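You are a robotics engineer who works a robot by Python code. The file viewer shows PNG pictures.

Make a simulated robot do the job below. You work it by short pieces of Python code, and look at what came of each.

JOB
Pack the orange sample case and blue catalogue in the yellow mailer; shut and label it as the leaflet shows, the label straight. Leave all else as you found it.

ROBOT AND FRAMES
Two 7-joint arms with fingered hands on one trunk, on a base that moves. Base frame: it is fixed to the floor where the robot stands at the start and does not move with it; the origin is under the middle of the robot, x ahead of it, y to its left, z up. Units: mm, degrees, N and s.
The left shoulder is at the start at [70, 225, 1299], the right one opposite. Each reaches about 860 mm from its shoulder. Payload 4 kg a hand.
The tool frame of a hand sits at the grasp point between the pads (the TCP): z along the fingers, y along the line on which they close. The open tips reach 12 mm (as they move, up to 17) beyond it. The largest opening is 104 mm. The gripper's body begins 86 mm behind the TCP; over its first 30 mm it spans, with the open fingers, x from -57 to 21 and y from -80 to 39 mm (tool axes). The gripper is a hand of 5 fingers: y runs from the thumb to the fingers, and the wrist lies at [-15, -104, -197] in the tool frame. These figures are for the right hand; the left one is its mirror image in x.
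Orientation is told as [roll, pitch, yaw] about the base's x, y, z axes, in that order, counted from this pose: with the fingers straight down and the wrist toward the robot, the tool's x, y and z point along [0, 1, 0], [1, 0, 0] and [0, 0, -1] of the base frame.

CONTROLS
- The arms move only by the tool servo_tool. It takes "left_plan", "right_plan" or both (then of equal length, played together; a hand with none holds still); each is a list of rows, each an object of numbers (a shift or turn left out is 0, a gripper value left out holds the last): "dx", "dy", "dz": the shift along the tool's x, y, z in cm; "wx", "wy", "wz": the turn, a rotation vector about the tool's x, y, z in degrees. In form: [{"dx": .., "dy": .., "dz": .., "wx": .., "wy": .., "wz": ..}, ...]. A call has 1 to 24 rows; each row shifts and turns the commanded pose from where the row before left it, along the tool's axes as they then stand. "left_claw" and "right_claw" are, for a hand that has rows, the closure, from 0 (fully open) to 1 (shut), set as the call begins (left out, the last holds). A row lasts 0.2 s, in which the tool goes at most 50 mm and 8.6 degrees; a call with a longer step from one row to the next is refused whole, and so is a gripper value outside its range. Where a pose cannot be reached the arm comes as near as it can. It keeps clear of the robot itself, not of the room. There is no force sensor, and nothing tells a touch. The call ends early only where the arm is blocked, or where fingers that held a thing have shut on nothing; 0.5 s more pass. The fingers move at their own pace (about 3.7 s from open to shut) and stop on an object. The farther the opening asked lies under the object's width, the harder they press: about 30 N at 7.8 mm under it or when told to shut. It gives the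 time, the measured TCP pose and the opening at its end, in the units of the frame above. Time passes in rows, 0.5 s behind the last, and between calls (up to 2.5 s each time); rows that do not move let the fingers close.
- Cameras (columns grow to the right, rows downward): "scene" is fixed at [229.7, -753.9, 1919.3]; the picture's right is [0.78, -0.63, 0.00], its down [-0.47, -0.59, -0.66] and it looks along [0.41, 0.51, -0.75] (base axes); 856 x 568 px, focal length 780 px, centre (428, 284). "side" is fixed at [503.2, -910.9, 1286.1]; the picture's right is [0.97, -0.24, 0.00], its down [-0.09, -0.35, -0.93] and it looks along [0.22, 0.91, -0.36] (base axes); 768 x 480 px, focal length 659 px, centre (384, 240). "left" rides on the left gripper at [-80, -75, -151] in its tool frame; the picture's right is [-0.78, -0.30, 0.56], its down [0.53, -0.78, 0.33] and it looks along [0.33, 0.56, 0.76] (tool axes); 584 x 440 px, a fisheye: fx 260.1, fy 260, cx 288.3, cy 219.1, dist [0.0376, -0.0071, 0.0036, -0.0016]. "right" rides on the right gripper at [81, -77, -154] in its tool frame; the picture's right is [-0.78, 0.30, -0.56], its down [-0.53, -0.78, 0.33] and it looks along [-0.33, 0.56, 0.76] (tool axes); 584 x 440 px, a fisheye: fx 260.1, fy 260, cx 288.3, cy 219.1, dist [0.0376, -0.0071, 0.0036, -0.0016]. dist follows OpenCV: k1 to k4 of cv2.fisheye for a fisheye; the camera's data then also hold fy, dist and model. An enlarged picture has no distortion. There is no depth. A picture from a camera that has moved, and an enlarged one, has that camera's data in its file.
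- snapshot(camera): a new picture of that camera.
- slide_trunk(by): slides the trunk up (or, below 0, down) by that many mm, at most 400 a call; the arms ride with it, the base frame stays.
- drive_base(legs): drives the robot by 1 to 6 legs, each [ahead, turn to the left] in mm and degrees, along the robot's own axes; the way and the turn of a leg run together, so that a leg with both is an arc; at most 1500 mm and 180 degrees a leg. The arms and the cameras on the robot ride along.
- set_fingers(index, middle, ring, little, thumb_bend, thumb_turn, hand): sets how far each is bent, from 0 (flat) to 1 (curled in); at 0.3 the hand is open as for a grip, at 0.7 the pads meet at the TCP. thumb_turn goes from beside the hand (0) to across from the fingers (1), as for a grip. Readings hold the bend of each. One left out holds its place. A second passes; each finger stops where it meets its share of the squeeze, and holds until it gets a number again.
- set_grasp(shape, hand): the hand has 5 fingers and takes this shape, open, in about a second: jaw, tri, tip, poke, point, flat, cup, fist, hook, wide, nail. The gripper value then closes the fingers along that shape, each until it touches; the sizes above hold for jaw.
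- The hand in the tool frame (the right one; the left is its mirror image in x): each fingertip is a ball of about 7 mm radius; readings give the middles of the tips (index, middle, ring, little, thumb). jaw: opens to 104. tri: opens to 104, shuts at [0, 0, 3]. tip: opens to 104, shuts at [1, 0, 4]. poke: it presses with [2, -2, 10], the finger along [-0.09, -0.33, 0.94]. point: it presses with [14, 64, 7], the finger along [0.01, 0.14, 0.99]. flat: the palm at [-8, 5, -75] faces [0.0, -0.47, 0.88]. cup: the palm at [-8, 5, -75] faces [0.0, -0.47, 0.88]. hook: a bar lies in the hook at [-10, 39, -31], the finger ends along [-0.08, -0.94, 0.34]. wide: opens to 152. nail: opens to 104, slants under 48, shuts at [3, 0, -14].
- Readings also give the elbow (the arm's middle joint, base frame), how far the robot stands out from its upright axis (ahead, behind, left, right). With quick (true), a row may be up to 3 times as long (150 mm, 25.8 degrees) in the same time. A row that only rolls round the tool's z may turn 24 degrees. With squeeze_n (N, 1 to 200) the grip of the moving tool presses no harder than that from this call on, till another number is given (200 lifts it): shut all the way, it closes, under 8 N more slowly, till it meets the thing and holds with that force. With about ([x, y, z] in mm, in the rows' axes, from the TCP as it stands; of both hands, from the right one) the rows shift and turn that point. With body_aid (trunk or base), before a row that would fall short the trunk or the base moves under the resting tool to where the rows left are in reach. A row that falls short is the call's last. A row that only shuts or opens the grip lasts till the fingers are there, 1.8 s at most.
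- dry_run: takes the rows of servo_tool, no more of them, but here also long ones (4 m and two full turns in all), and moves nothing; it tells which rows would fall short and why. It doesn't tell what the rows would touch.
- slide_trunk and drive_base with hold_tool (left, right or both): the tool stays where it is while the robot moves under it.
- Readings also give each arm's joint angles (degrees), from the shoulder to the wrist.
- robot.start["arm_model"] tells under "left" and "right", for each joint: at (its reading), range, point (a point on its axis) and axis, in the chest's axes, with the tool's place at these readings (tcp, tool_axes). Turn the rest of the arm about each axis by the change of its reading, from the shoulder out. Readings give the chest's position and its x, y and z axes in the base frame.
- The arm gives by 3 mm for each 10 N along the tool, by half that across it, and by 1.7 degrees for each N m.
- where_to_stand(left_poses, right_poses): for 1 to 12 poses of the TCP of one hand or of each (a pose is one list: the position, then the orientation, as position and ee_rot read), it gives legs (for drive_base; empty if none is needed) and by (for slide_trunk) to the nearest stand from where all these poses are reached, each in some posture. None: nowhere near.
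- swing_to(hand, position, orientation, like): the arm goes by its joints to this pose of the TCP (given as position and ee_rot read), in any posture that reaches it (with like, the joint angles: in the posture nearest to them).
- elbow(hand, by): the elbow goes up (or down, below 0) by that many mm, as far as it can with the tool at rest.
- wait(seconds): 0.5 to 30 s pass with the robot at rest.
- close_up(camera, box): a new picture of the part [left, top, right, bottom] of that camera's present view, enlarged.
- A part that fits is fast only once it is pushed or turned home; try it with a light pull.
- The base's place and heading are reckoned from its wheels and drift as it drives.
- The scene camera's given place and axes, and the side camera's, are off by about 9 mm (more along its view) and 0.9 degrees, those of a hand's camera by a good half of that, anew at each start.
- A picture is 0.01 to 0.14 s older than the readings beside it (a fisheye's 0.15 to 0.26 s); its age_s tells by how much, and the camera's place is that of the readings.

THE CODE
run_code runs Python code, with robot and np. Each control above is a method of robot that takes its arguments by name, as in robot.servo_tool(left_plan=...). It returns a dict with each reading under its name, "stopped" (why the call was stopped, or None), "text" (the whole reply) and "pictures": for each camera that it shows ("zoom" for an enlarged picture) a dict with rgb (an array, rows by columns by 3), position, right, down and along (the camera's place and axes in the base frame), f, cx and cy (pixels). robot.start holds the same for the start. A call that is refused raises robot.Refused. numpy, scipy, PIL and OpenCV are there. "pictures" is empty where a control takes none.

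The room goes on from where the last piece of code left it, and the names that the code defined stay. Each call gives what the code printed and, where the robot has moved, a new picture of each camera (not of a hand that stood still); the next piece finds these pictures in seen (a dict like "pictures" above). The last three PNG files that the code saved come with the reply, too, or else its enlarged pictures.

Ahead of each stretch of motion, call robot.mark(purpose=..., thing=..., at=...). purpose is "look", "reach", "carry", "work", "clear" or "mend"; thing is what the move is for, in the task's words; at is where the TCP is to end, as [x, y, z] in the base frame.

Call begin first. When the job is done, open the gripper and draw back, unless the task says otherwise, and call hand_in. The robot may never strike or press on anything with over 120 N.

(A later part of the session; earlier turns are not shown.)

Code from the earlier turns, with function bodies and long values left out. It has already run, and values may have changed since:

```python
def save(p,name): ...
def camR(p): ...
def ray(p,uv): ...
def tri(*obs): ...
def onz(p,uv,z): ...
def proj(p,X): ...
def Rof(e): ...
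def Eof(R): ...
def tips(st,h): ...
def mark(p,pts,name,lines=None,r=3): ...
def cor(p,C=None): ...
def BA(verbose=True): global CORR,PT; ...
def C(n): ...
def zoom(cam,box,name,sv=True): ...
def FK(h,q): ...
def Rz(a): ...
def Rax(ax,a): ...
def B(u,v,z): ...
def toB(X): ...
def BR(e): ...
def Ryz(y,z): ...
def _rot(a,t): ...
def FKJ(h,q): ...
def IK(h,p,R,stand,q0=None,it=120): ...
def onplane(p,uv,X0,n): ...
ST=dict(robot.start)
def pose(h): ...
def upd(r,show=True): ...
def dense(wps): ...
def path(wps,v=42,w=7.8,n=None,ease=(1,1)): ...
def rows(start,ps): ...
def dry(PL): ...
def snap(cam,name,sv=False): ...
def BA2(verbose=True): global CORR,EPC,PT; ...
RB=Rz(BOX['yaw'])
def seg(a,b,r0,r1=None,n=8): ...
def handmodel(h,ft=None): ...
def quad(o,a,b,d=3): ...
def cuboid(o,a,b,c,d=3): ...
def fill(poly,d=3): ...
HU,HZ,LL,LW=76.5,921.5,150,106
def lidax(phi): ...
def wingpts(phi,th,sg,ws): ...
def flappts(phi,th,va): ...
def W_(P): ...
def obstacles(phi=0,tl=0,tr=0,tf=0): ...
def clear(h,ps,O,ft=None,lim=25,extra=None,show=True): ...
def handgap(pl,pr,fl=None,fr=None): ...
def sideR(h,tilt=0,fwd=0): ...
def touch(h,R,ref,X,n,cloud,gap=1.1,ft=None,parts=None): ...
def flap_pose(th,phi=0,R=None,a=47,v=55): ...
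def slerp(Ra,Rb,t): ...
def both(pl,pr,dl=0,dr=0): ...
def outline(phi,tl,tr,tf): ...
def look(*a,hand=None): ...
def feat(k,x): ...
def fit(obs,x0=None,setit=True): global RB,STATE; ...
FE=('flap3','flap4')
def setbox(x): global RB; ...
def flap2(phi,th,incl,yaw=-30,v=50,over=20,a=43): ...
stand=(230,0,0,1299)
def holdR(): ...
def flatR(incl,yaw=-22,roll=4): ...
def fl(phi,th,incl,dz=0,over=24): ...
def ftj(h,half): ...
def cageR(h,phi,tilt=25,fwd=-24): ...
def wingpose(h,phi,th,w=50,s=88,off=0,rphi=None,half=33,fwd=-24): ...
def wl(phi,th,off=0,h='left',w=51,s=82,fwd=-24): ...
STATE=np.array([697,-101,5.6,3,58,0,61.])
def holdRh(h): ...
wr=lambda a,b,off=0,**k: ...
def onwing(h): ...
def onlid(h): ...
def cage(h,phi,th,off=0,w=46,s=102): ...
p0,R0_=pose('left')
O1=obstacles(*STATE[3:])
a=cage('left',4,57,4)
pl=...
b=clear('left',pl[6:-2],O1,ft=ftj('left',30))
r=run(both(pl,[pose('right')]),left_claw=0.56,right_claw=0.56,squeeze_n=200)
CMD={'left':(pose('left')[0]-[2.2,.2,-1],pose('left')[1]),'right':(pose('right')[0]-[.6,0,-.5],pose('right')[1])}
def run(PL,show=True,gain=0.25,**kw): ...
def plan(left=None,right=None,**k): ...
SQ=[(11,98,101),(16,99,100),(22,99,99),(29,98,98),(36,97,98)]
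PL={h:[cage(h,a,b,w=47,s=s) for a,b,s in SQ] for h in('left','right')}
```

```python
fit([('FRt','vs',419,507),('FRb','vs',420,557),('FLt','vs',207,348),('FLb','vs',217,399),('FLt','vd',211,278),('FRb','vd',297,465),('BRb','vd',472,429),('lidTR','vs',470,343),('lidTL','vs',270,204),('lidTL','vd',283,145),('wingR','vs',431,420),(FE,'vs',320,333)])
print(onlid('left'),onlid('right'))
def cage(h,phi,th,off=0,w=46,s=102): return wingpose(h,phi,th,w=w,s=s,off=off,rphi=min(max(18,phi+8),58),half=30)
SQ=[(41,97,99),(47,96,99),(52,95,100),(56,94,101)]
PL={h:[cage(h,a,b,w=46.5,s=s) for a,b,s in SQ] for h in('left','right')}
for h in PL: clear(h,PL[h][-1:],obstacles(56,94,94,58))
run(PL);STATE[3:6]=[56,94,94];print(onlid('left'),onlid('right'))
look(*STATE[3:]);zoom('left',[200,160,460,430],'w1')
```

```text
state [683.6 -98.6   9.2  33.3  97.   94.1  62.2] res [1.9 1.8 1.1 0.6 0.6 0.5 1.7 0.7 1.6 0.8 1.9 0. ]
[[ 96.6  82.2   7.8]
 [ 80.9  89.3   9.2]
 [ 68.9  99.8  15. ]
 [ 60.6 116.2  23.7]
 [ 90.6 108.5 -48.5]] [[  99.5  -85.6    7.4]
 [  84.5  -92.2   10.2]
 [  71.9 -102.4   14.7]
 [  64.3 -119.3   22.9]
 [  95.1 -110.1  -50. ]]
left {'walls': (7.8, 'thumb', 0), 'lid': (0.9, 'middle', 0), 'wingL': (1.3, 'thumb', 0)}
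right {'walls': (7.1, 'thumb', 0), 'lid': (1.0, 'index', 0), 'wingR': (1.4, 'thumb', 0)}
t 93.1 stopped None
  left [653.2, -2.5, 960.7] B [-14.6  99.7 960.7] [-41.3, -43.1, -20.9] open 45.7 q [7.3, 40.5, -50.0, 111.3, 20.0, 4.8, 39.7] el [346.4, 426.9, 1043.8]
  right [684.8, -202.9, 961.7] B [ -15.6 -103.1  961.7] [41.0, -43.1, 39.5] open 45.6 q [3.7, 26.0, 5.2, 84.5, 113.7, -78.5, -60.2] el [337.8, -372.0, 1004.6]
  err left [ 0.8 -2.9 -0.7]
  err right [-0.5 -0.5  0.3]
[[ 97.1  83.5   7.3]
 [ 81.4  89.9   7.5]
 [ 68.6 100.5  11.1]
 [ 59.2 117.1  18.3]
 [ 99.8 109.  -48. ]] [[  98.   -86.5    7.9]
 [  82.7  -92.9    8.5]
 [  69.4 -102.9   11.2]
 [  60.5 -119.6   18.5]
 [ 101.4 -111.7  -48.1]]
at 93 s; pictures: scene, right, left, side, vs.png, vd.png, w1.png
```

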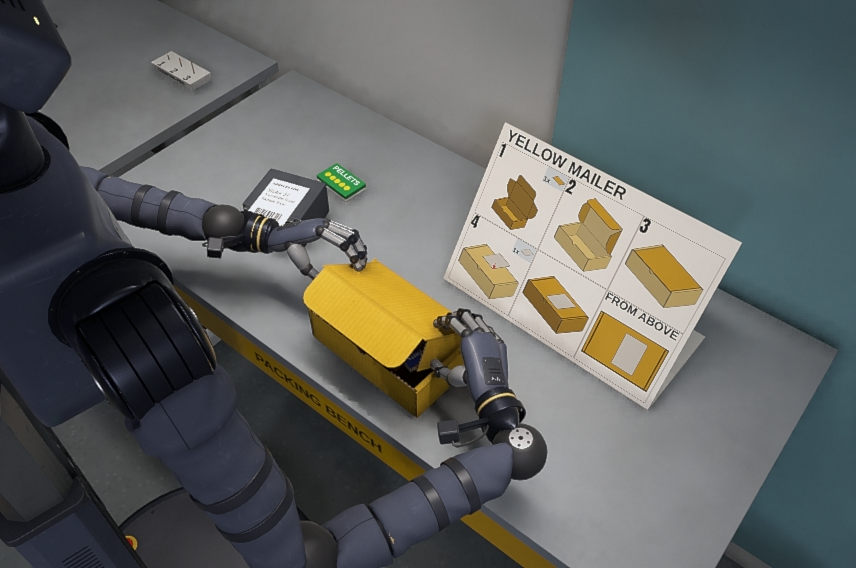

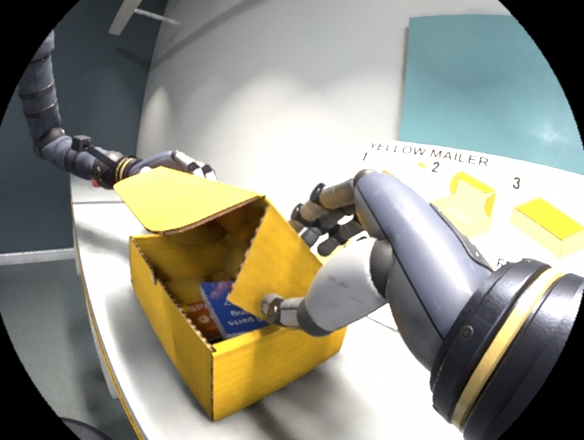

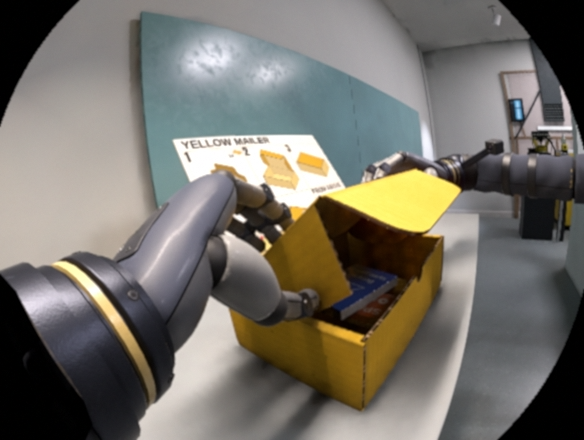

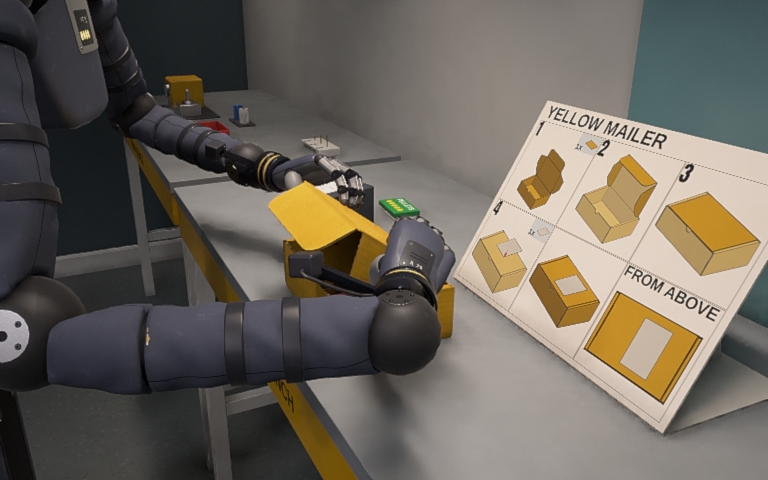

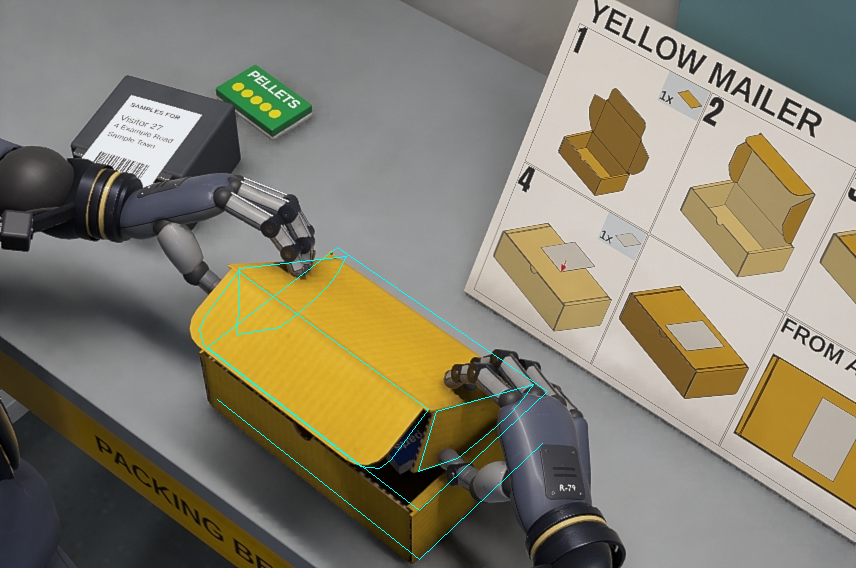

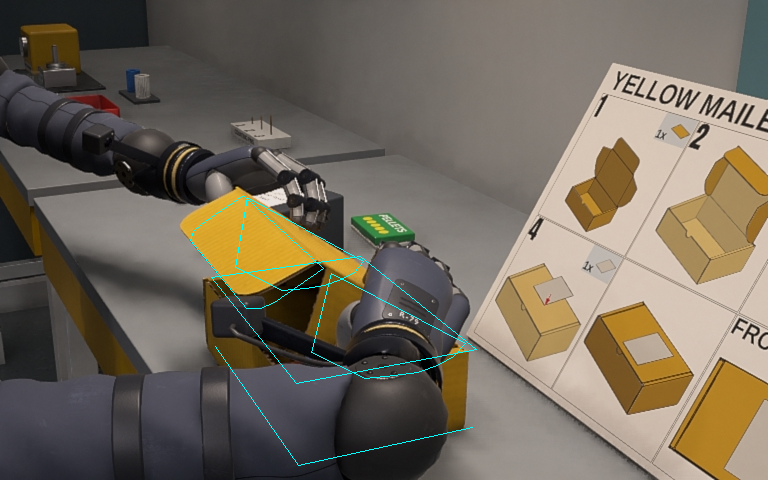

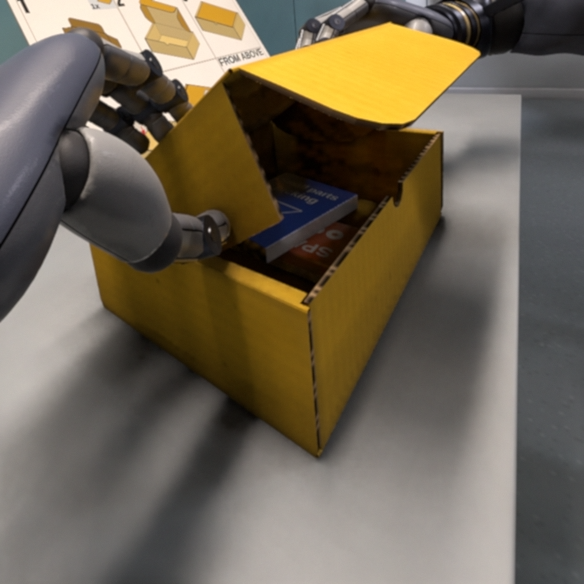

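```python
snap('right','w0')
fit([('FRt','vs',413,511),('FRb','vs',413,560),('FLt','vs',200,351),('FLb','vs',210,402),('FLt','vd',205,279),('BRb','vd',465,430),('BRt','vd',469,350),('lidTR','vs',431,409),('lidTL','vs',230,264),('lidTL','vd',236,188),('lidTR','vd',326,263),('wingR','w0',229,294),('wingL','w1',281,221),(FE,'vs',280,402),(FE,'vd',210,262)],x0=[*STATE[:3],53,94,94,60])
print(onlid('left'),onlid('right'))
ftR=np.array(ST['right_fingertips'])
def fingergap(h,p,R,phi,ft):
    M=handmodel(h,ft);S=np.vstack([M[k] for k in('index','middle','ring','little')]);nm=sum([[k]*len(M[k]) for k in('index','middle','ring','little')],[])
    s,n=lidax(phi);d=toB(S[:,:3]@R.T+p)-[HU,0,HZ];ss=d@s;e=np.hypot(np.maximum(ss-LL,0),np.maximum(np.abs(d[:,1])-LW,0));nn=-d@n
    g=np.where(e>0,np.hypot(e,nn),nn)-S[:,3]-1.1;j=g.argmin();return g[j],nm[j],round(ss[j]),round(d[j,1])
def tuck(phi,th,a=41,v=-80,off=0,press=1.0,rho=None):
    X=W_(flappts(phi,th,[v,a]))[0]-RB@lidax(phi+th)[1]*(8.3+off)
    for r in ([rho] if rho else np.arange(85,10,-.5)):
        R=cageR('right',r);p=X-R@ftR[4];g=fingergap('right',p,R,phi,ftR)
        if g[0]<-press: break
    return p,R,r,g
q=ST['right_joint angles']
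for phi,th in[(53,60),(53,75),(54,90),(55,102),(57,108),(62,108),(67,106),(70,104)]:
    p,R,r,g=tuck(phi,th);q,e,el,m=IK('right',p,R,stand,q);print(phi,th,toB(p),r,g,np.round(q),'th',toB(p+R@ftR[4]),'tip',flappts(phi,th,[0,63.5])[0,::2],clear('right',[(p,R)],obstacles(phi,90,90,th),show=False,lim=12))
```

```text
state [678.  -97.5   9.8  53.4  99.8 100.5  71. ] res [1.1 1.  0.5 1.4 1.3 3.  1.  1.7 0.5 1.5 2.  4.8 0.2 0.  0.3]
[[ 92.3  81.5   6.6]
 [ 76.6  87.8   7.5]
 [ 63.9  98.2  11.8]
 [ 54.7 114.7  19.5]
 [ 92.3 107.3 -48.6]] [[  94.6  -88.5    6.1]
 [  79.4  -95.1    7.4]
 [  66.4 -105.2   10.6]
 [  58.  -122.    18.2]
 [  95.7 -113.4  -50.1]]
53 60 [ -56.3  -71.4 1014.2] 28.0 (np.float64(-1.169944234612743), 'ring', 122, -71) [ -1.  36.   2. 105. 107. -73. -17.] th [ -84.3  -80.  1003.4] tip [-101.7  987. ] {'lid': (0.1, 'ring', 0), 'wingR': (10.9, 'little', 0), 'flap': (0.9, 'thumb', 0)}
53 75 [ -54.1  -71.4 1007. ] 34.5 (np.float64(-1.2502317436473818), 'ring', 118, -71) [ -3.  33.   4. 104. 107. -73. -25.] th [-80.7 -80.  993.1] tip [-93.3 972.7] {'lid': (-0.1, 'ring', 0), 'wingR': (11.7, 'little', 0), 'flap': (0.9, 'thumb', 0)}
54 90 [-50.4 -71.4 997.6] 39.5 (np.float64(-1.3709112569679296), 'ring', 111, -71) [ -3.  30.   5. 102. 107. -74. -31.] th [-75.7 -80.  981.4] tip [-82.2 958.3] {'lid': (-0.2, 'ring', 0), 'flap': (0.9, 'thumb', 0)}
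55 102 [-45.4 -71.4 990.1] 41.5 (np.float64(-1.3801955855502448), 'ring', 103, -71) [ -2.  29.   5. 100. 107. -74. -35.] th [-70. -80. 973.] tip [-71.2 949.1] {'lid': (-0.2, 'ring', 0), 'flap': (0.9, 'thumb', 0)}
57 108 [-43.9 -71.4 983.6] 43.5 (np.float64(-1.108635143090226), 'ring', 99, -71) [ -2.  28.   5.  99. 108. -74. -38.] th [-67.9 -80.  965.7] tip [-65.7 941.9] {'lid': (0.2, 'ring', 0), 'wingR': (9.2, 'thumb', 0), 'flap': (0.9, 'thumb', 0)}
62 108 [-48.8 -71.4 972.9] 48.5 (np.float64(-1.108635143090249), 'ring', 99, -71) [ -4.  26.   6.  98. 109. -75. -46.] th [-71.2 -80.  953. ] tip [-67.  929.4] {'lid': (0.2, 'ring', 0), 'wingR': (9.2, 'thumb', 0), 'flap': (0.9, 'thumb', 0)}
67 106 [-54.2 -71.4 962.2] 53.5 (np.float64(-1.2499965084289513), 'ring', 100, -71) [ -6.  24.   8.  96. 110. -77. -53.] th [-74.8 -80.  940.4] tip [-69.3 917.1] {'walls': (11.0, 'thumb', 0), 'lid': (-0.1, 'ring', 0), 'wingR': (10.7, 'thumb', 0), 'flap': (0.9, 'thumb', 0)}
70 104 [-57.6 -71.4 955.8] 56.5 (np.float64(-1.3405534324700707), 'ring', 102, -71) [ -6.  23.   8.  95. 111. -78. -58.] th [-77.  -80.  932.9] tip [-71.1 909.7] {'walls': (3.4, 'thumb', 0), 'lid': (-0.0, 'ring', 0), 'flap': (0.9, 'thumb', 0)}
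at 93 s; pictures: none, as the robot has not moved
```

```python
zoom('right',[100,150,360,430],'w2');mark(C('w2'),[[0,0,0]],'w2.png',outline(*STATE[3:]));mark(C('w1'),[[0,0,0]],'w1.png',outline(*STATE[3:]));zoom('scene',[295,245,470,425],'w3');mark(C('w3'),[[0,0,0]],'w3.png',outline(*STATE[3:]))
```

```text
at 93 s; pictures: w2.png, w1.png, w3.png
```

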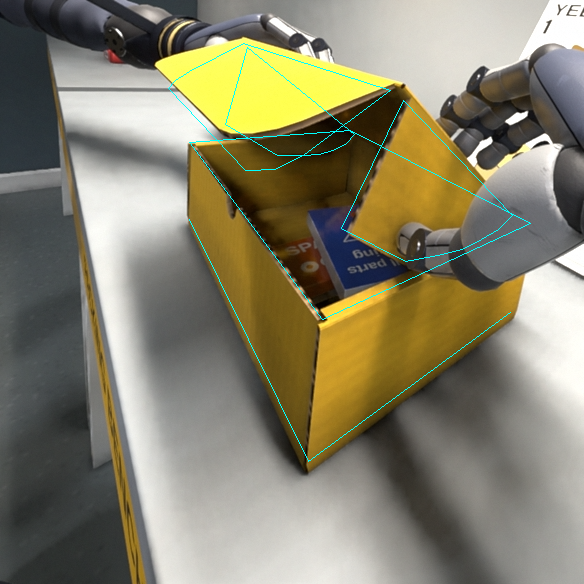

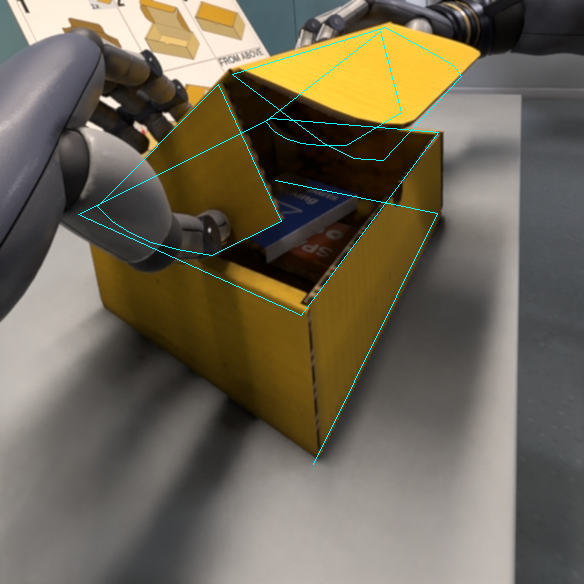

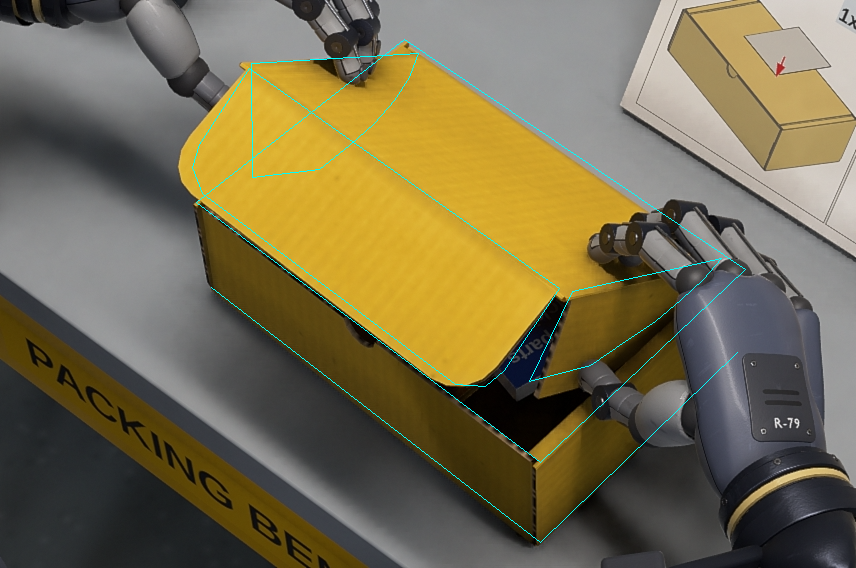

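```python
fit([('FRt','w3',538,463),('FRb','w3',537,544),('FLt','w3',195,204),('FLb','w3',210,287),('FLt','vd',205,279),('BRb','vd',465,430),('BRt','vd',469,350),('BLt','w3',404,43),('lidTR','w3',564,300),('lidTL','w3',241,64),('lidTL','vd',236,188),('lidTR','vd',326,263),('lidTR','w2',402,86),('lidTL','w1',231,71),('wingR','w3',541,396),('wingL','w1',281,221),(FE,'w2',190,96),(FE,'w1',450,85),('FRt','w2',321,324),('FLt','w1',308,308)],x0=[*STATE[:3],53,94,94,57])
O1=obstacles(*STATE[3:]);a=tuck(53,STATE[6],off=4,press=-3);print(toB(a[0]),a[2:]);p0,R0_=CMD['right']
pr=path([(p0,R0_),(p0+RB@[-4,-20,8],R0_),(B(-38,-122,1005),slerp(R0_,a[1],.6)),(a[0]+RB@[0,-28,12],a[1]),a[:2]],v=28,w=7)
for ps in pr: clear('right',[ps],O1,lim=15)
robot.mark(purpose='reach',thing='front flap of the yellow mailer',at=a[0].tolist())
run({'right':pr});look(*STATE[3:])
```

```text
state [676.8 -99.3   9.8  53.   97.1  92.8  54.6] res [1.6 1.2 0.6 2.1 1.8 1.9 0.1 0.8 2.5 1.  1.2 2.4 3.3 0.6 0.4 0.6 1.2 2.4 0.6 2.1]
[ -57.9  -71.4 1021.5] (np.float64(27.0), (np.float64(2.946012562921673), 'ring', 128, -71))
right {'walls': (12.1, 'thumb', 0), 'lid': (1.2, 'index', 0), 'wingR': (2.5, 'middle', 0)}
right {'lid': (7.5, 'index', 0), 'wingR': (7.5, 'index', 0)}
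right {'lid': (11.7, 'index', 0), 'wingR': (11.6, 'index', 0)}
right {'lid': (12.7, 'middle', 0), 'wingR': (12.7, 'middle', 0)}
right {}
right {'lid': (14.5, 'ring', 0)}
right {'lid': (8.4, 'ring', 0), 'wingR': (12.5, 'little', 0), 'flap': (10.8, 'thumb', 0)}
right {'lid': (4.3, 'ring', 0), 'wingR': (14.4, 'little', 0), 'flap': (5.0, 'thumb', 0)}
t 95.2 stopped None
  left [653.2, -2.3, 960.5] B [ -6.8  99.6 960.5] [-41.3, -43.0, -20.8] open 46.3 q [7.3, 40.5, -50.0, 111.3, 20.1, 4.8, 39.7] el [343.4, 426.1, 1040.8]
  right [629.3, -179.5, 1021.4] B [ -60.4  -70.9 1021.4] [56.8, -15.2, 32.4] open 45.5 q [-1.1, 39.2, -0.2, 105.7, 109.6, -70.7, -15.5] el [312.2, -434.3, 1041.5]
  err right [-2.5  0.  -0.1]
at 95 s; pictures: scene, right, side, vs.png, vd.png
```

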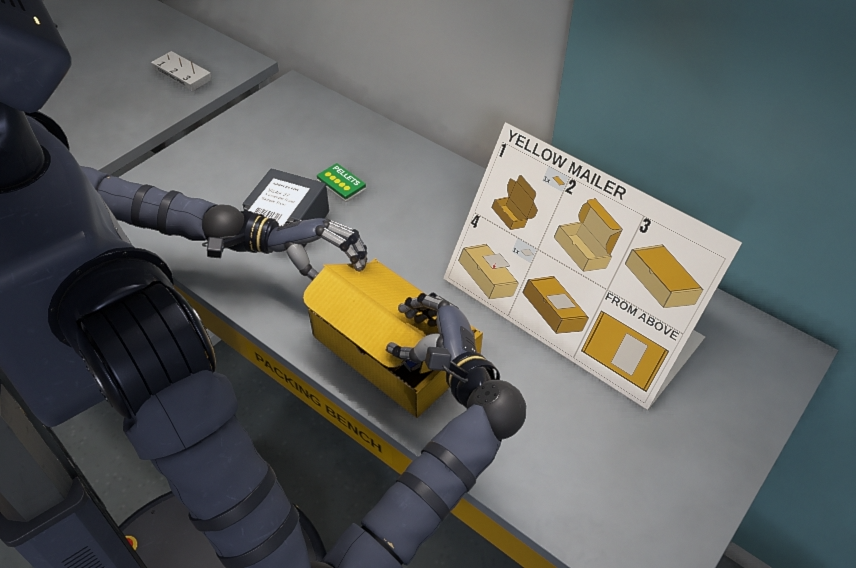

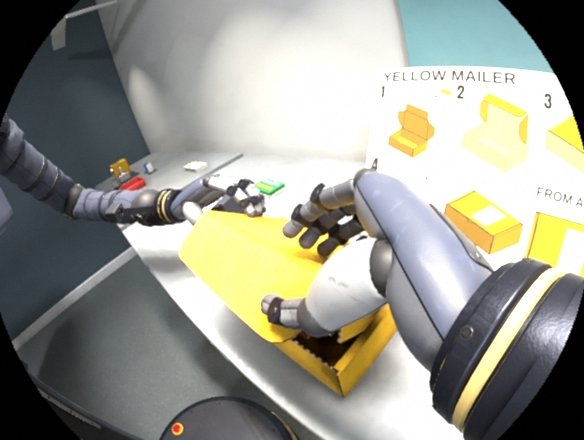

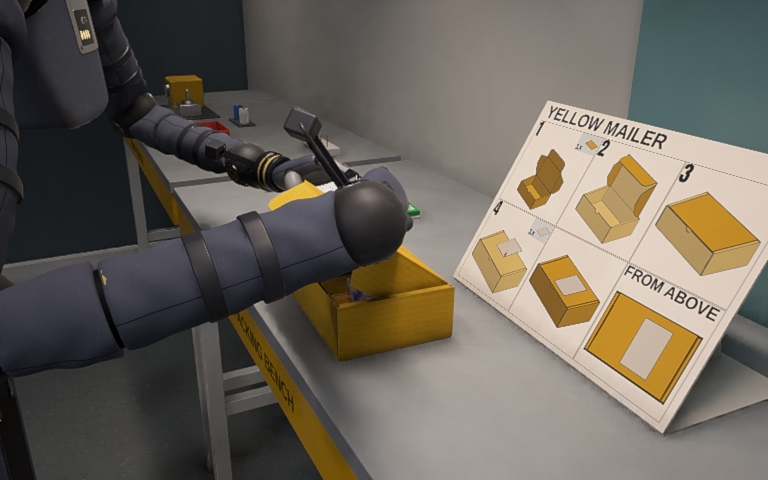

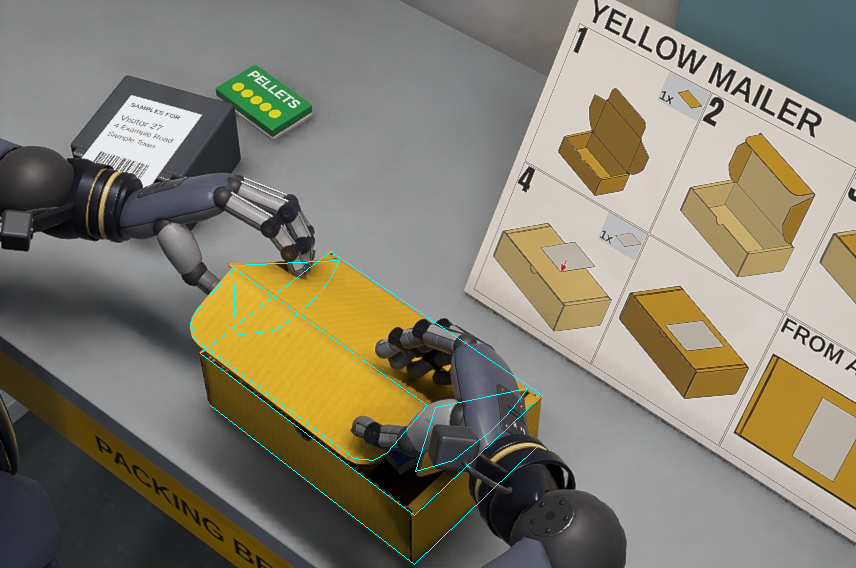

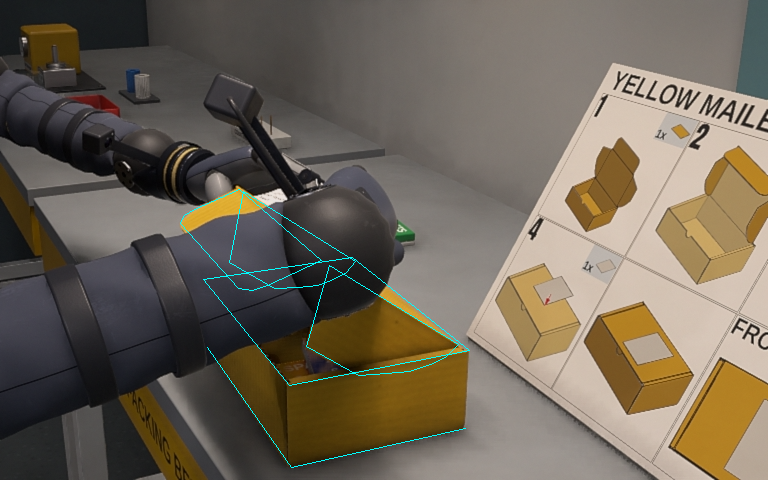

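```python
robot.mark(purpose='work',thing='front flap of the yellow mailer',at=tuck(70,104)[0].tolist())
pr=[tuck(a,b)[:2] for a,b in[(53,58),(53,70),(53.5,82),(54,93),(55,102),(56,107),(57,108)]]
r=run({'right':pr});print(r['right_fingertips']);look(57,95,90,108);zoom('left',[220,160,480,430],'w1')
```

```text
t 97.1 stopped None
  left [652.0, -0.7, 960.7] B [ -7.7 101.4 960.7] [-41.3, -42.8, -20.9] open 44.3 q [7.3, 40.6, -50.0, 111.3, 20.1, 4.8, 39.7] el [343.4, 426.1, 1040.8]
  right [646.6, -177.2, 985.9] B [-42.9 -71.6 985.9] [49.5, -30.5, 34.9] open 45.8 q [-2.4, 31.2, 1.9, 98.7, 110.8, -71.4, -39.3] el [306.5, -394.8, 1016.8]
  err right [ 1.  -0.1  2.3]
[[5.5, 30.2, 3.9], [-11.1, 30.5, 4.5], [-27.5, 31.2, 0.2], [-42.8, 33.0, -12.6], [-0.4, -31.0, 3.6]]
at 97 s; pictures: scene, right, side, vs.png, vd.png, w1.png
```

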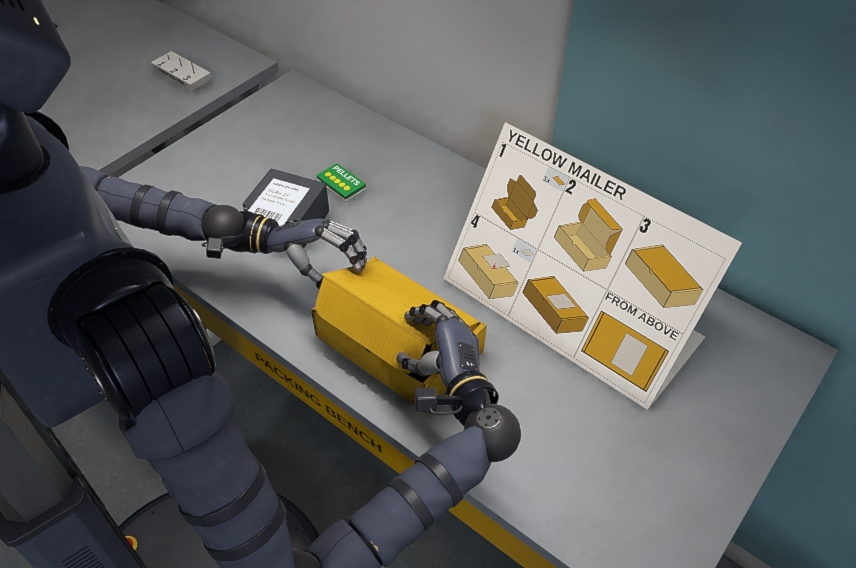

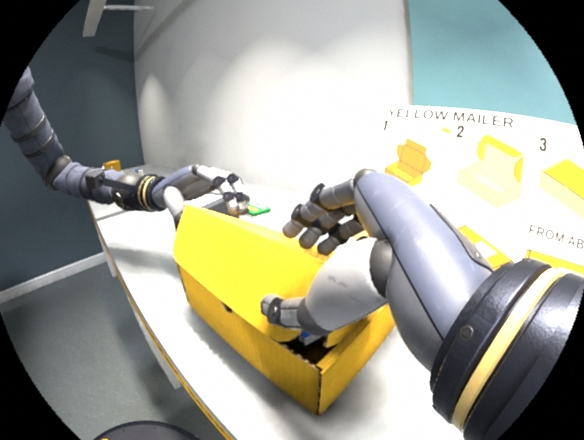

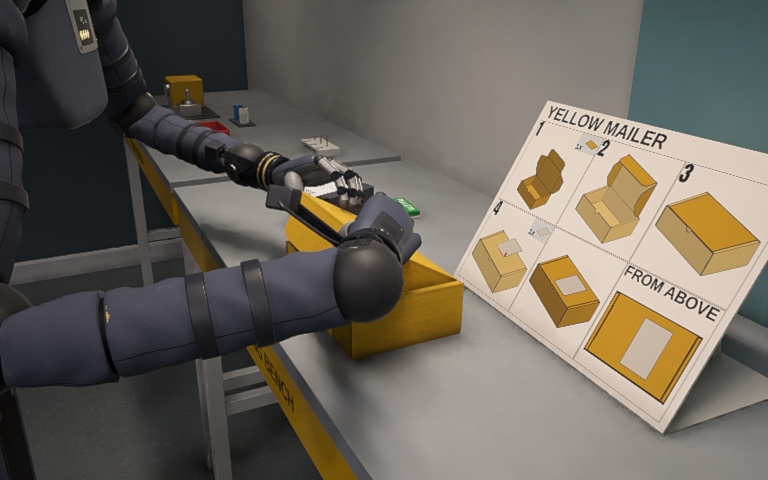

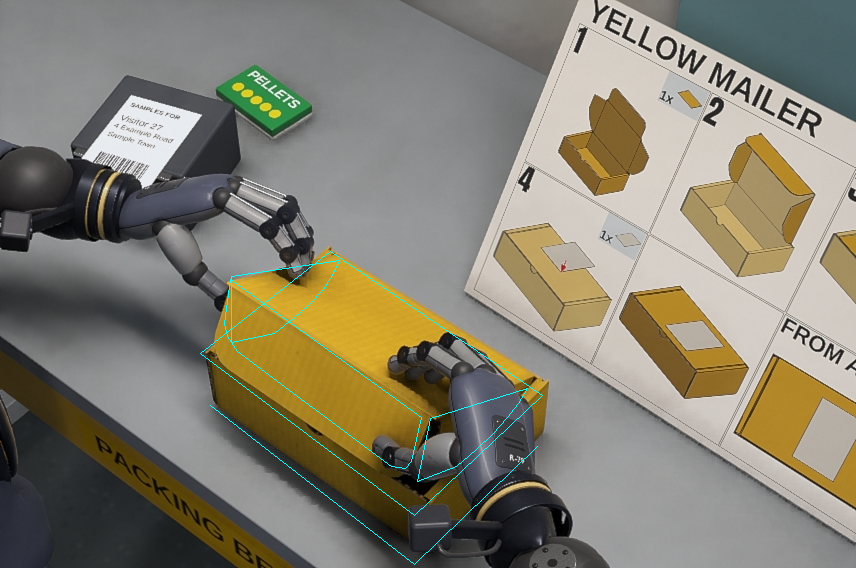

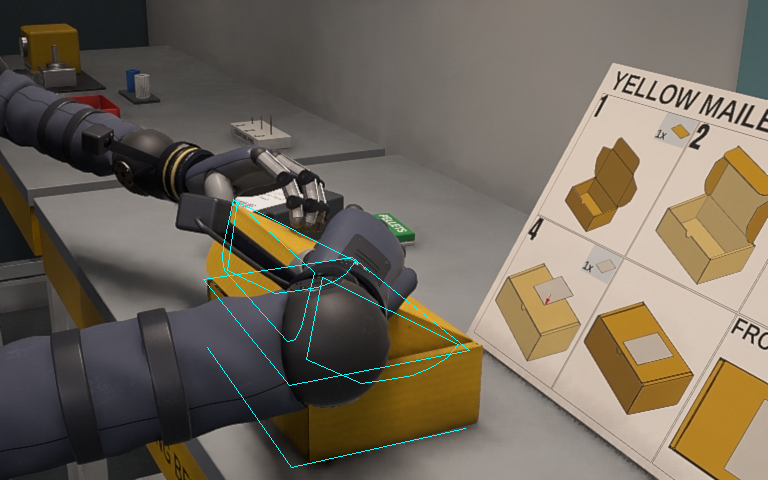

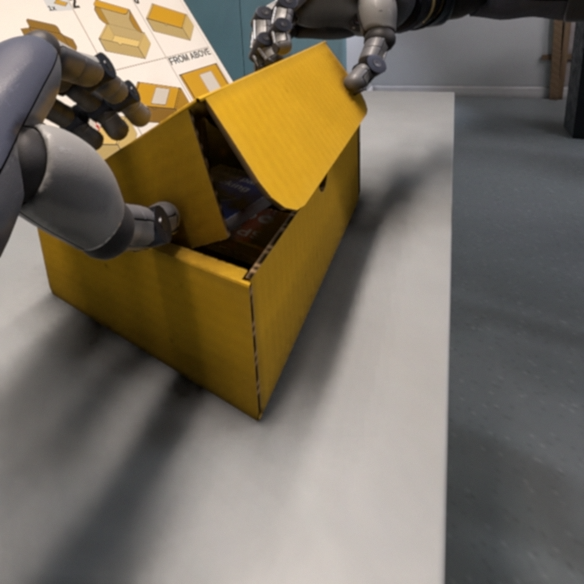

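```python
zoom('right',[160,170,410,425],'w2');zoom('scene',[300,245,500,425],'w3')
fit([('FLt','vs',207,350),('FLb','vs',216,401),('FRb','vd',310,462),('BRb','vd',478,422),('BRt','vd',482,345),('BRt','vs',550,383),('BLt','vs',330,248),('lidTL','vs',229,277),('lidTL','w1',198,98),('lidTR','w1',326,41),('wingL','w1',228,237),(FE,'w1',335,160),(FE,'vs',280,398),('FLt','w1',252,281),('FLb','w1',260,420)],x0=[*STATE[:3],60,94,90,88])
print(onlid('left'),onlid('right'),flappts(STATE[3],STATE[6],[0,63.5]))
for n in('w1','w2','w3'): mark(C(n),[[0,0,0]],n+'.png',outline(*STATE[3:]))
```

```text
state [685.3 -98.6  12.4  59.6  94.7  90.   88.6] res [2.5 4.2 2.6 0.8 0.7 0.7 0.4 5.3 0.5 1.3 0.9 2.6 2.1 2.1 1.2]
[[ 94.4  85.6  14.5]
 [ 78.4  91.4  13.8]
 [ 65.  101.2  16.9]
 [ 54.3 117.2  23.9]
 [ 99.  112.6 -39.9]] [[136.3 -52.8  14.1]
 [121.8 -59.7   9.8]
 [108.8 -70.5   8.2]
 [ 98.8 -87.4  11.8]
 [157.7 -75.9 -38.7]] [[-86.3   0.  943.4]]
at 97 s; pictures: w1.png, w2.png, w3.png
```

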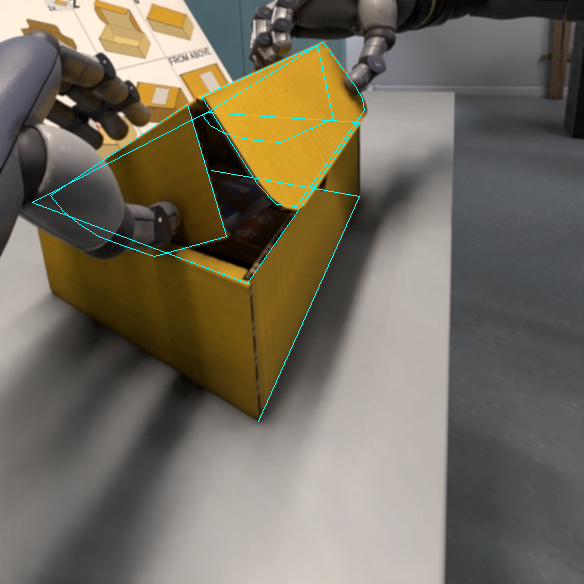

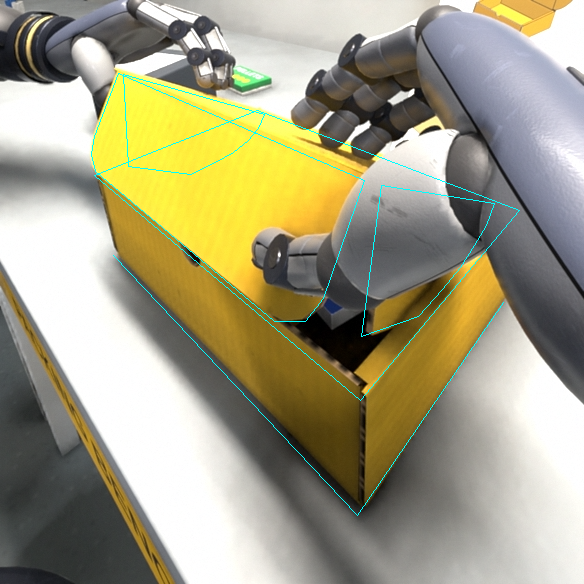

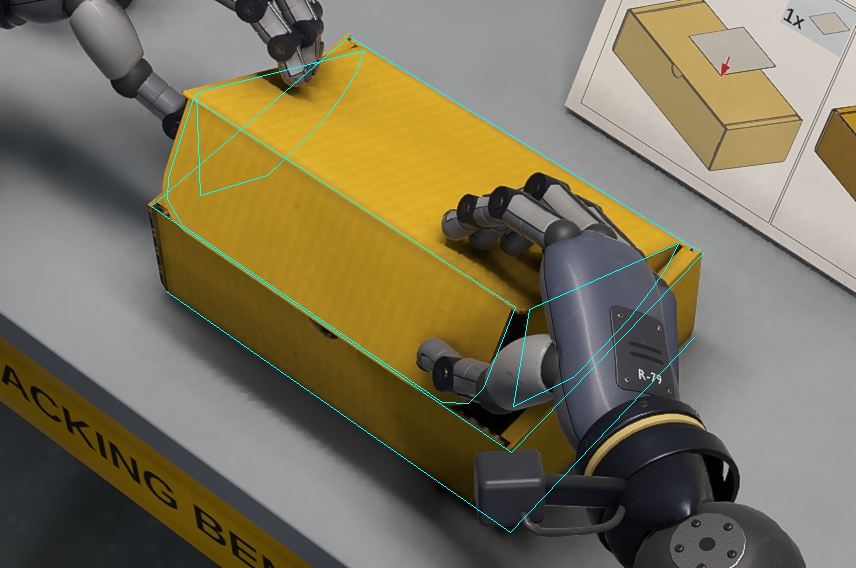

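```python
fit([('FLt','w3',148,205),('FLb','w3',164,290),('FRt','w3',507,447),('FRb','vd',310,462),('BRb','vd',478,422),('BRt','vd',482,345),('BRt','w3',703,254),('BLt','w3',349,35),('lidTL','w3',184,93),('lidTL','w1',198,98),('lidTR','w1',326,41),('wingL','w1',228,237),(FE,'w1',335,160),(FE,'vs',280,398),('FLt','w1',252,281),('FLb','w1',260,420),('FRt','w2',365,395)])
O1=obstacles(*STATE[3:]);Rbk=BR([0,0,-87.4]);ftb=ftj('left',44)
pbk,nm,cp,d=touch('left',Rbk,[0,0,0],B(77,-21,907),RB[:,0],W_(quad([77.3,-119,851],[0,238,0],[0,0,71],1.5)),gap=3,ft=ftb);print(toB(pbk),nm)
p0,R0_=CMD['left']
pl=path([(p0,R0_),(p0+RB@[8,16,14],R0_),(B(60,105,985),slerp(R0_,Rbk,.5)),(pbk+RB@[12,25,50],Rbk),(pbk+RB@[6,0,8],Rbk),(pbk,Rbk)],v=40,w=8.3)
clear('left',pl[:-2],O1,ft=ftb);clear('left',pl[1:-2],O1,ft=ftb);clear('left',pl[-2:],O1,ft=ftb,lim=40);print(handgap(pl,[pose('right')],fl=ftb));dry({'left':pl});
```

```text
state [685.  -98.   12.7  59.7  94.9  90.   89. ] res [0.9 1.2 2.7 2.4 0.7 0.2 1.3 1.1 1.  0.1 1.5 0.3 2.5 2.3 2.  0.7 2.4]
[ 93.1 -21.  907. ] index
left {'walls': (14.6, 'thumb', 0), 'wingL': (21.3, 'thumb', 0)}
left {'walls': (23.0, 'thumb', 0), 'wingL': (24.9, 'thumb', 0)}
left {'walls': (4.3, 'index', 1), 'lid': (3.8, 'index', 1), 'wingR': (31.0, 'index', 1)}
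(76.9, 'index', 'little', 11)
12 rows; every row is in reach
left fingertips at the last pose, as now bent (base frame): [[783.0, -128.0, 903.0], [800.0, -124.0, 903.0], [816.0, -121.0, 907.0], [831.0, -118.0, 920.0], [774.0, -68.0, 904.0]]
at 97 s; pictures: scene, side
```

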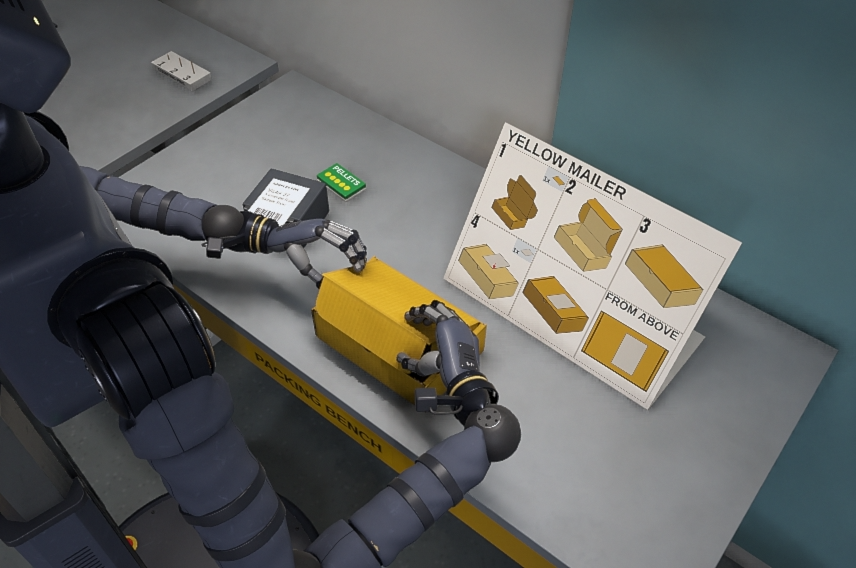

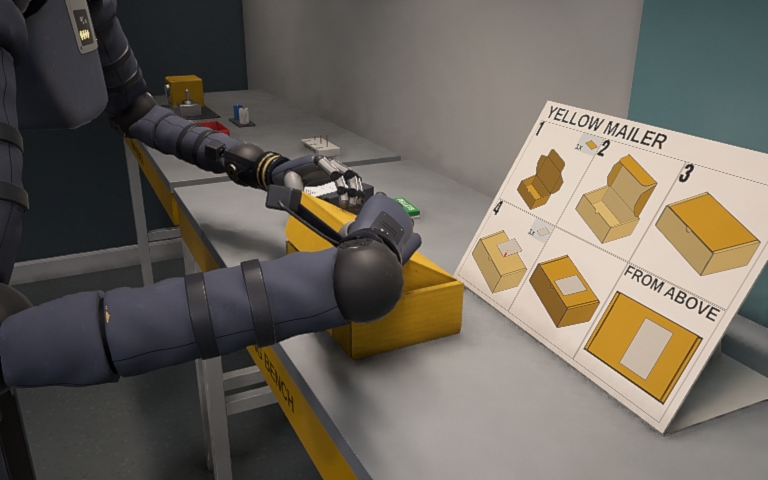

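```python
robot.mark(purpose='reach',thing='back wall of the yellow mailer',at=pbk.tolist())
r=run({'left':pl},left_claw=0.3);print(toB(tips(ST,'left')))
zoom('right',[160,170,410,425],'w2');zoom('scene',[300,245,500,425],'w3');zoom('left',[260,150,480,380],'w1')
for n in('w1','w2','w3'): mark(C(n),[[0,0,0]],n+'.png',outline(*STATE[3:]))
```

```text
t 100.1 stopped None
  left [780.9, -97.7, 905.3] B [ 93.6 -20.7 905.3] [-0.2, 0.1, -74.6] open 73.5 q [95.8, -5.0, -144.2, 68.0, -2.9, 14.7, 113.0] el [626.6, 183.5, 1318.5]
  right [645.9, -178.1, 985.0] B [-55.8 -69.6 985. ] [49.6, -30.5, 34.9] open 46.0 q [-2.4, 31.2, 1.9, 98.7, 110.7, -71.4, -39.4] el [306.5, -394.8, 1016.8]
  err left [ 0.5  0.4 -1.7]
[[ 89.8 -64.1 900.8]
 [106.9 -63.7 901.2]
 [122.5 -63.2 905.2]
 [138.3 -62.8 918.4]
 [ 90.8  23.8 902.4]]
at 100 s; pictures: scene, left, side, w1.png, w2.png, w3.png
```

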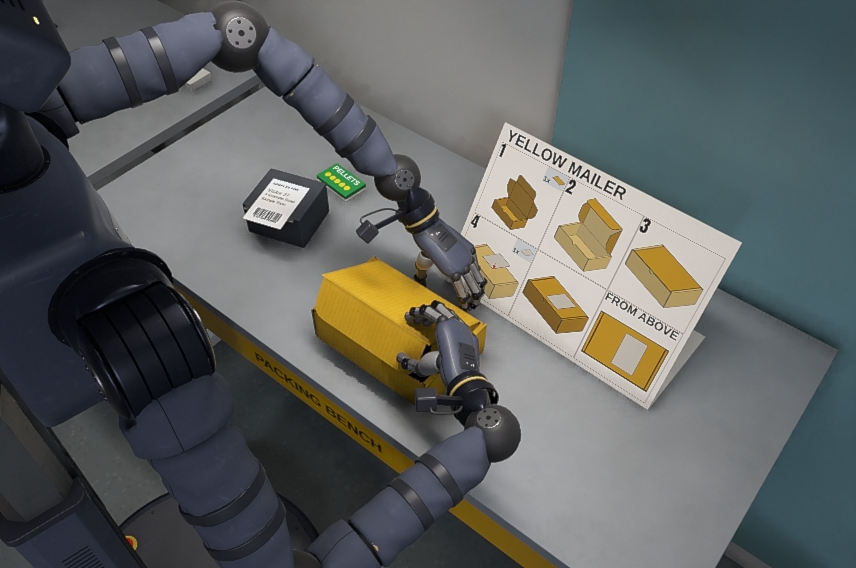

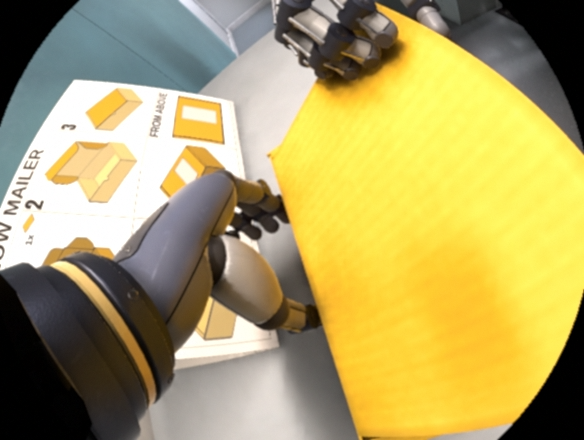

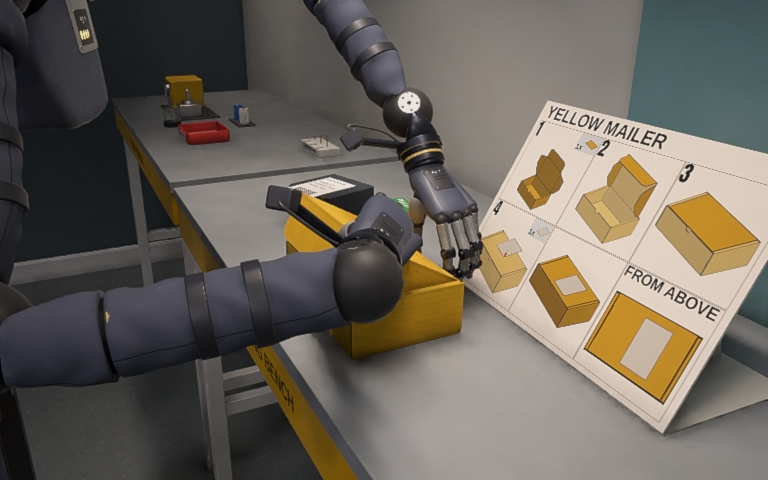

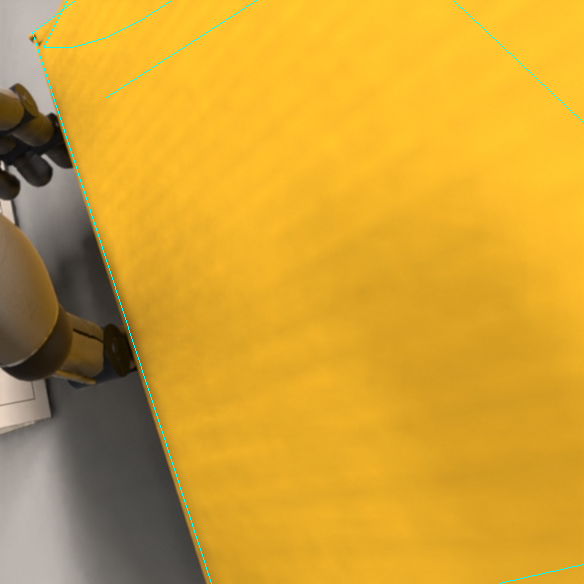

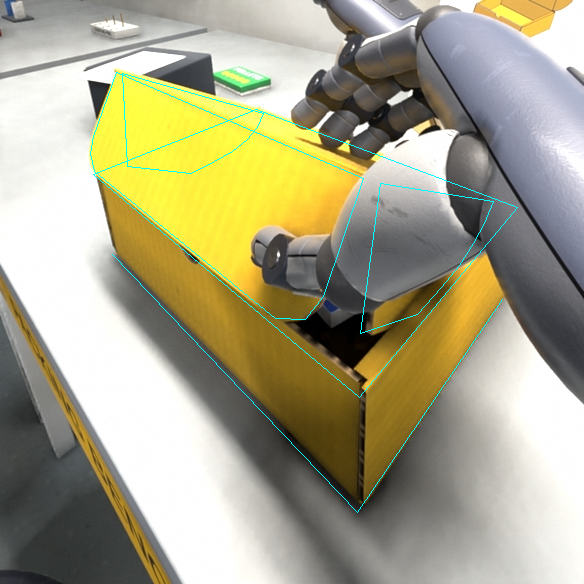

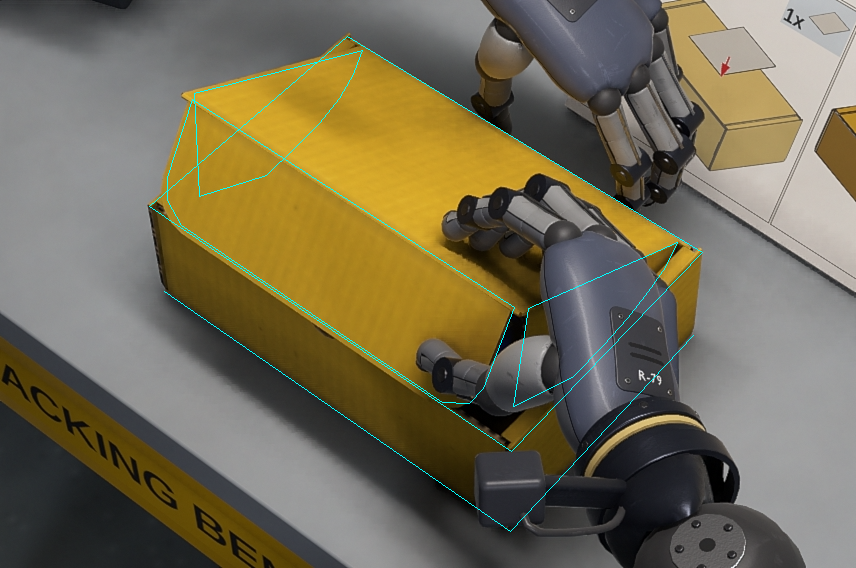

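```python
STATE[:2]+=(RB@[2.5,0,0])[:2];setbox(STATE)
robot.mark(purpose='work',thing='front flap of the yellow mailer',at=tuck(70,104,a=39,v=-76)[0].tolist())
T_=[tuck(a,b,a=39,v=-76,press=-1) for a,b in[(59.5,92),(59,98),(59,104),(59.5,108)]];print([(toB(t[0]),t[2]) for t in T_])
r=run({'right':[t[:2] for t in T_]});print(r['right_fingertips'])
STATE[3]=59.5;STATE[6]=108
def look2():
    zoom('right',[160,170,410,425],'w2');zoom('scene',[300,245,500,425],'w3');zoom('side',[270,190,490,370],'w4')
    for n in('w2','w3','w4'): mark(C(n),[[0,0,0]],n+'.png',outline(*STATE[3:])[2:])
look2()
```

```text
[(array([-55.2, -67.4, 986.1]), np.float64(45.5)), (array([-51.5, -67.4, 984.8]), np.float64(45.5)), (array([-48. , -67.4, 982.6]), np.float64(45.5)), (array([-46. , -67.4, 980.3]), np.float64(46.0))]
t 101.4 stopped None
  left [781.0, -96.8, 905.1] B [ 91.4 -19.9 905.1] [-0.2, 0.1, -74.5] open 71.5 q [95.8, -5.0, -144.2, 68.0, -2.8, 14.7, 113.0] el [627.9, 184.2, 1318.3]
  right [656.0, -174.2, 982.3] B [-47.5 -68.  982.3] [48.5, -32.6, 38.6] open 46.5 q [1.7, 30.1, 0.0, 94.0, 111.5, -74.6, -43.3] el [327.1, -390.0, 1014.3]
  err right [-1.3 -0.9  2. ]
[[5.5, 30.2, 3.9], [-11.1, 30.5, 4.5], [-26.8, 30.5, 1.0], [-42.8, 33.0, -12.6], [-0.2, -30.7, 2.8]]
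at 102 s; pictures: scene, right, side, w2.png, w3.png, w4.png
```

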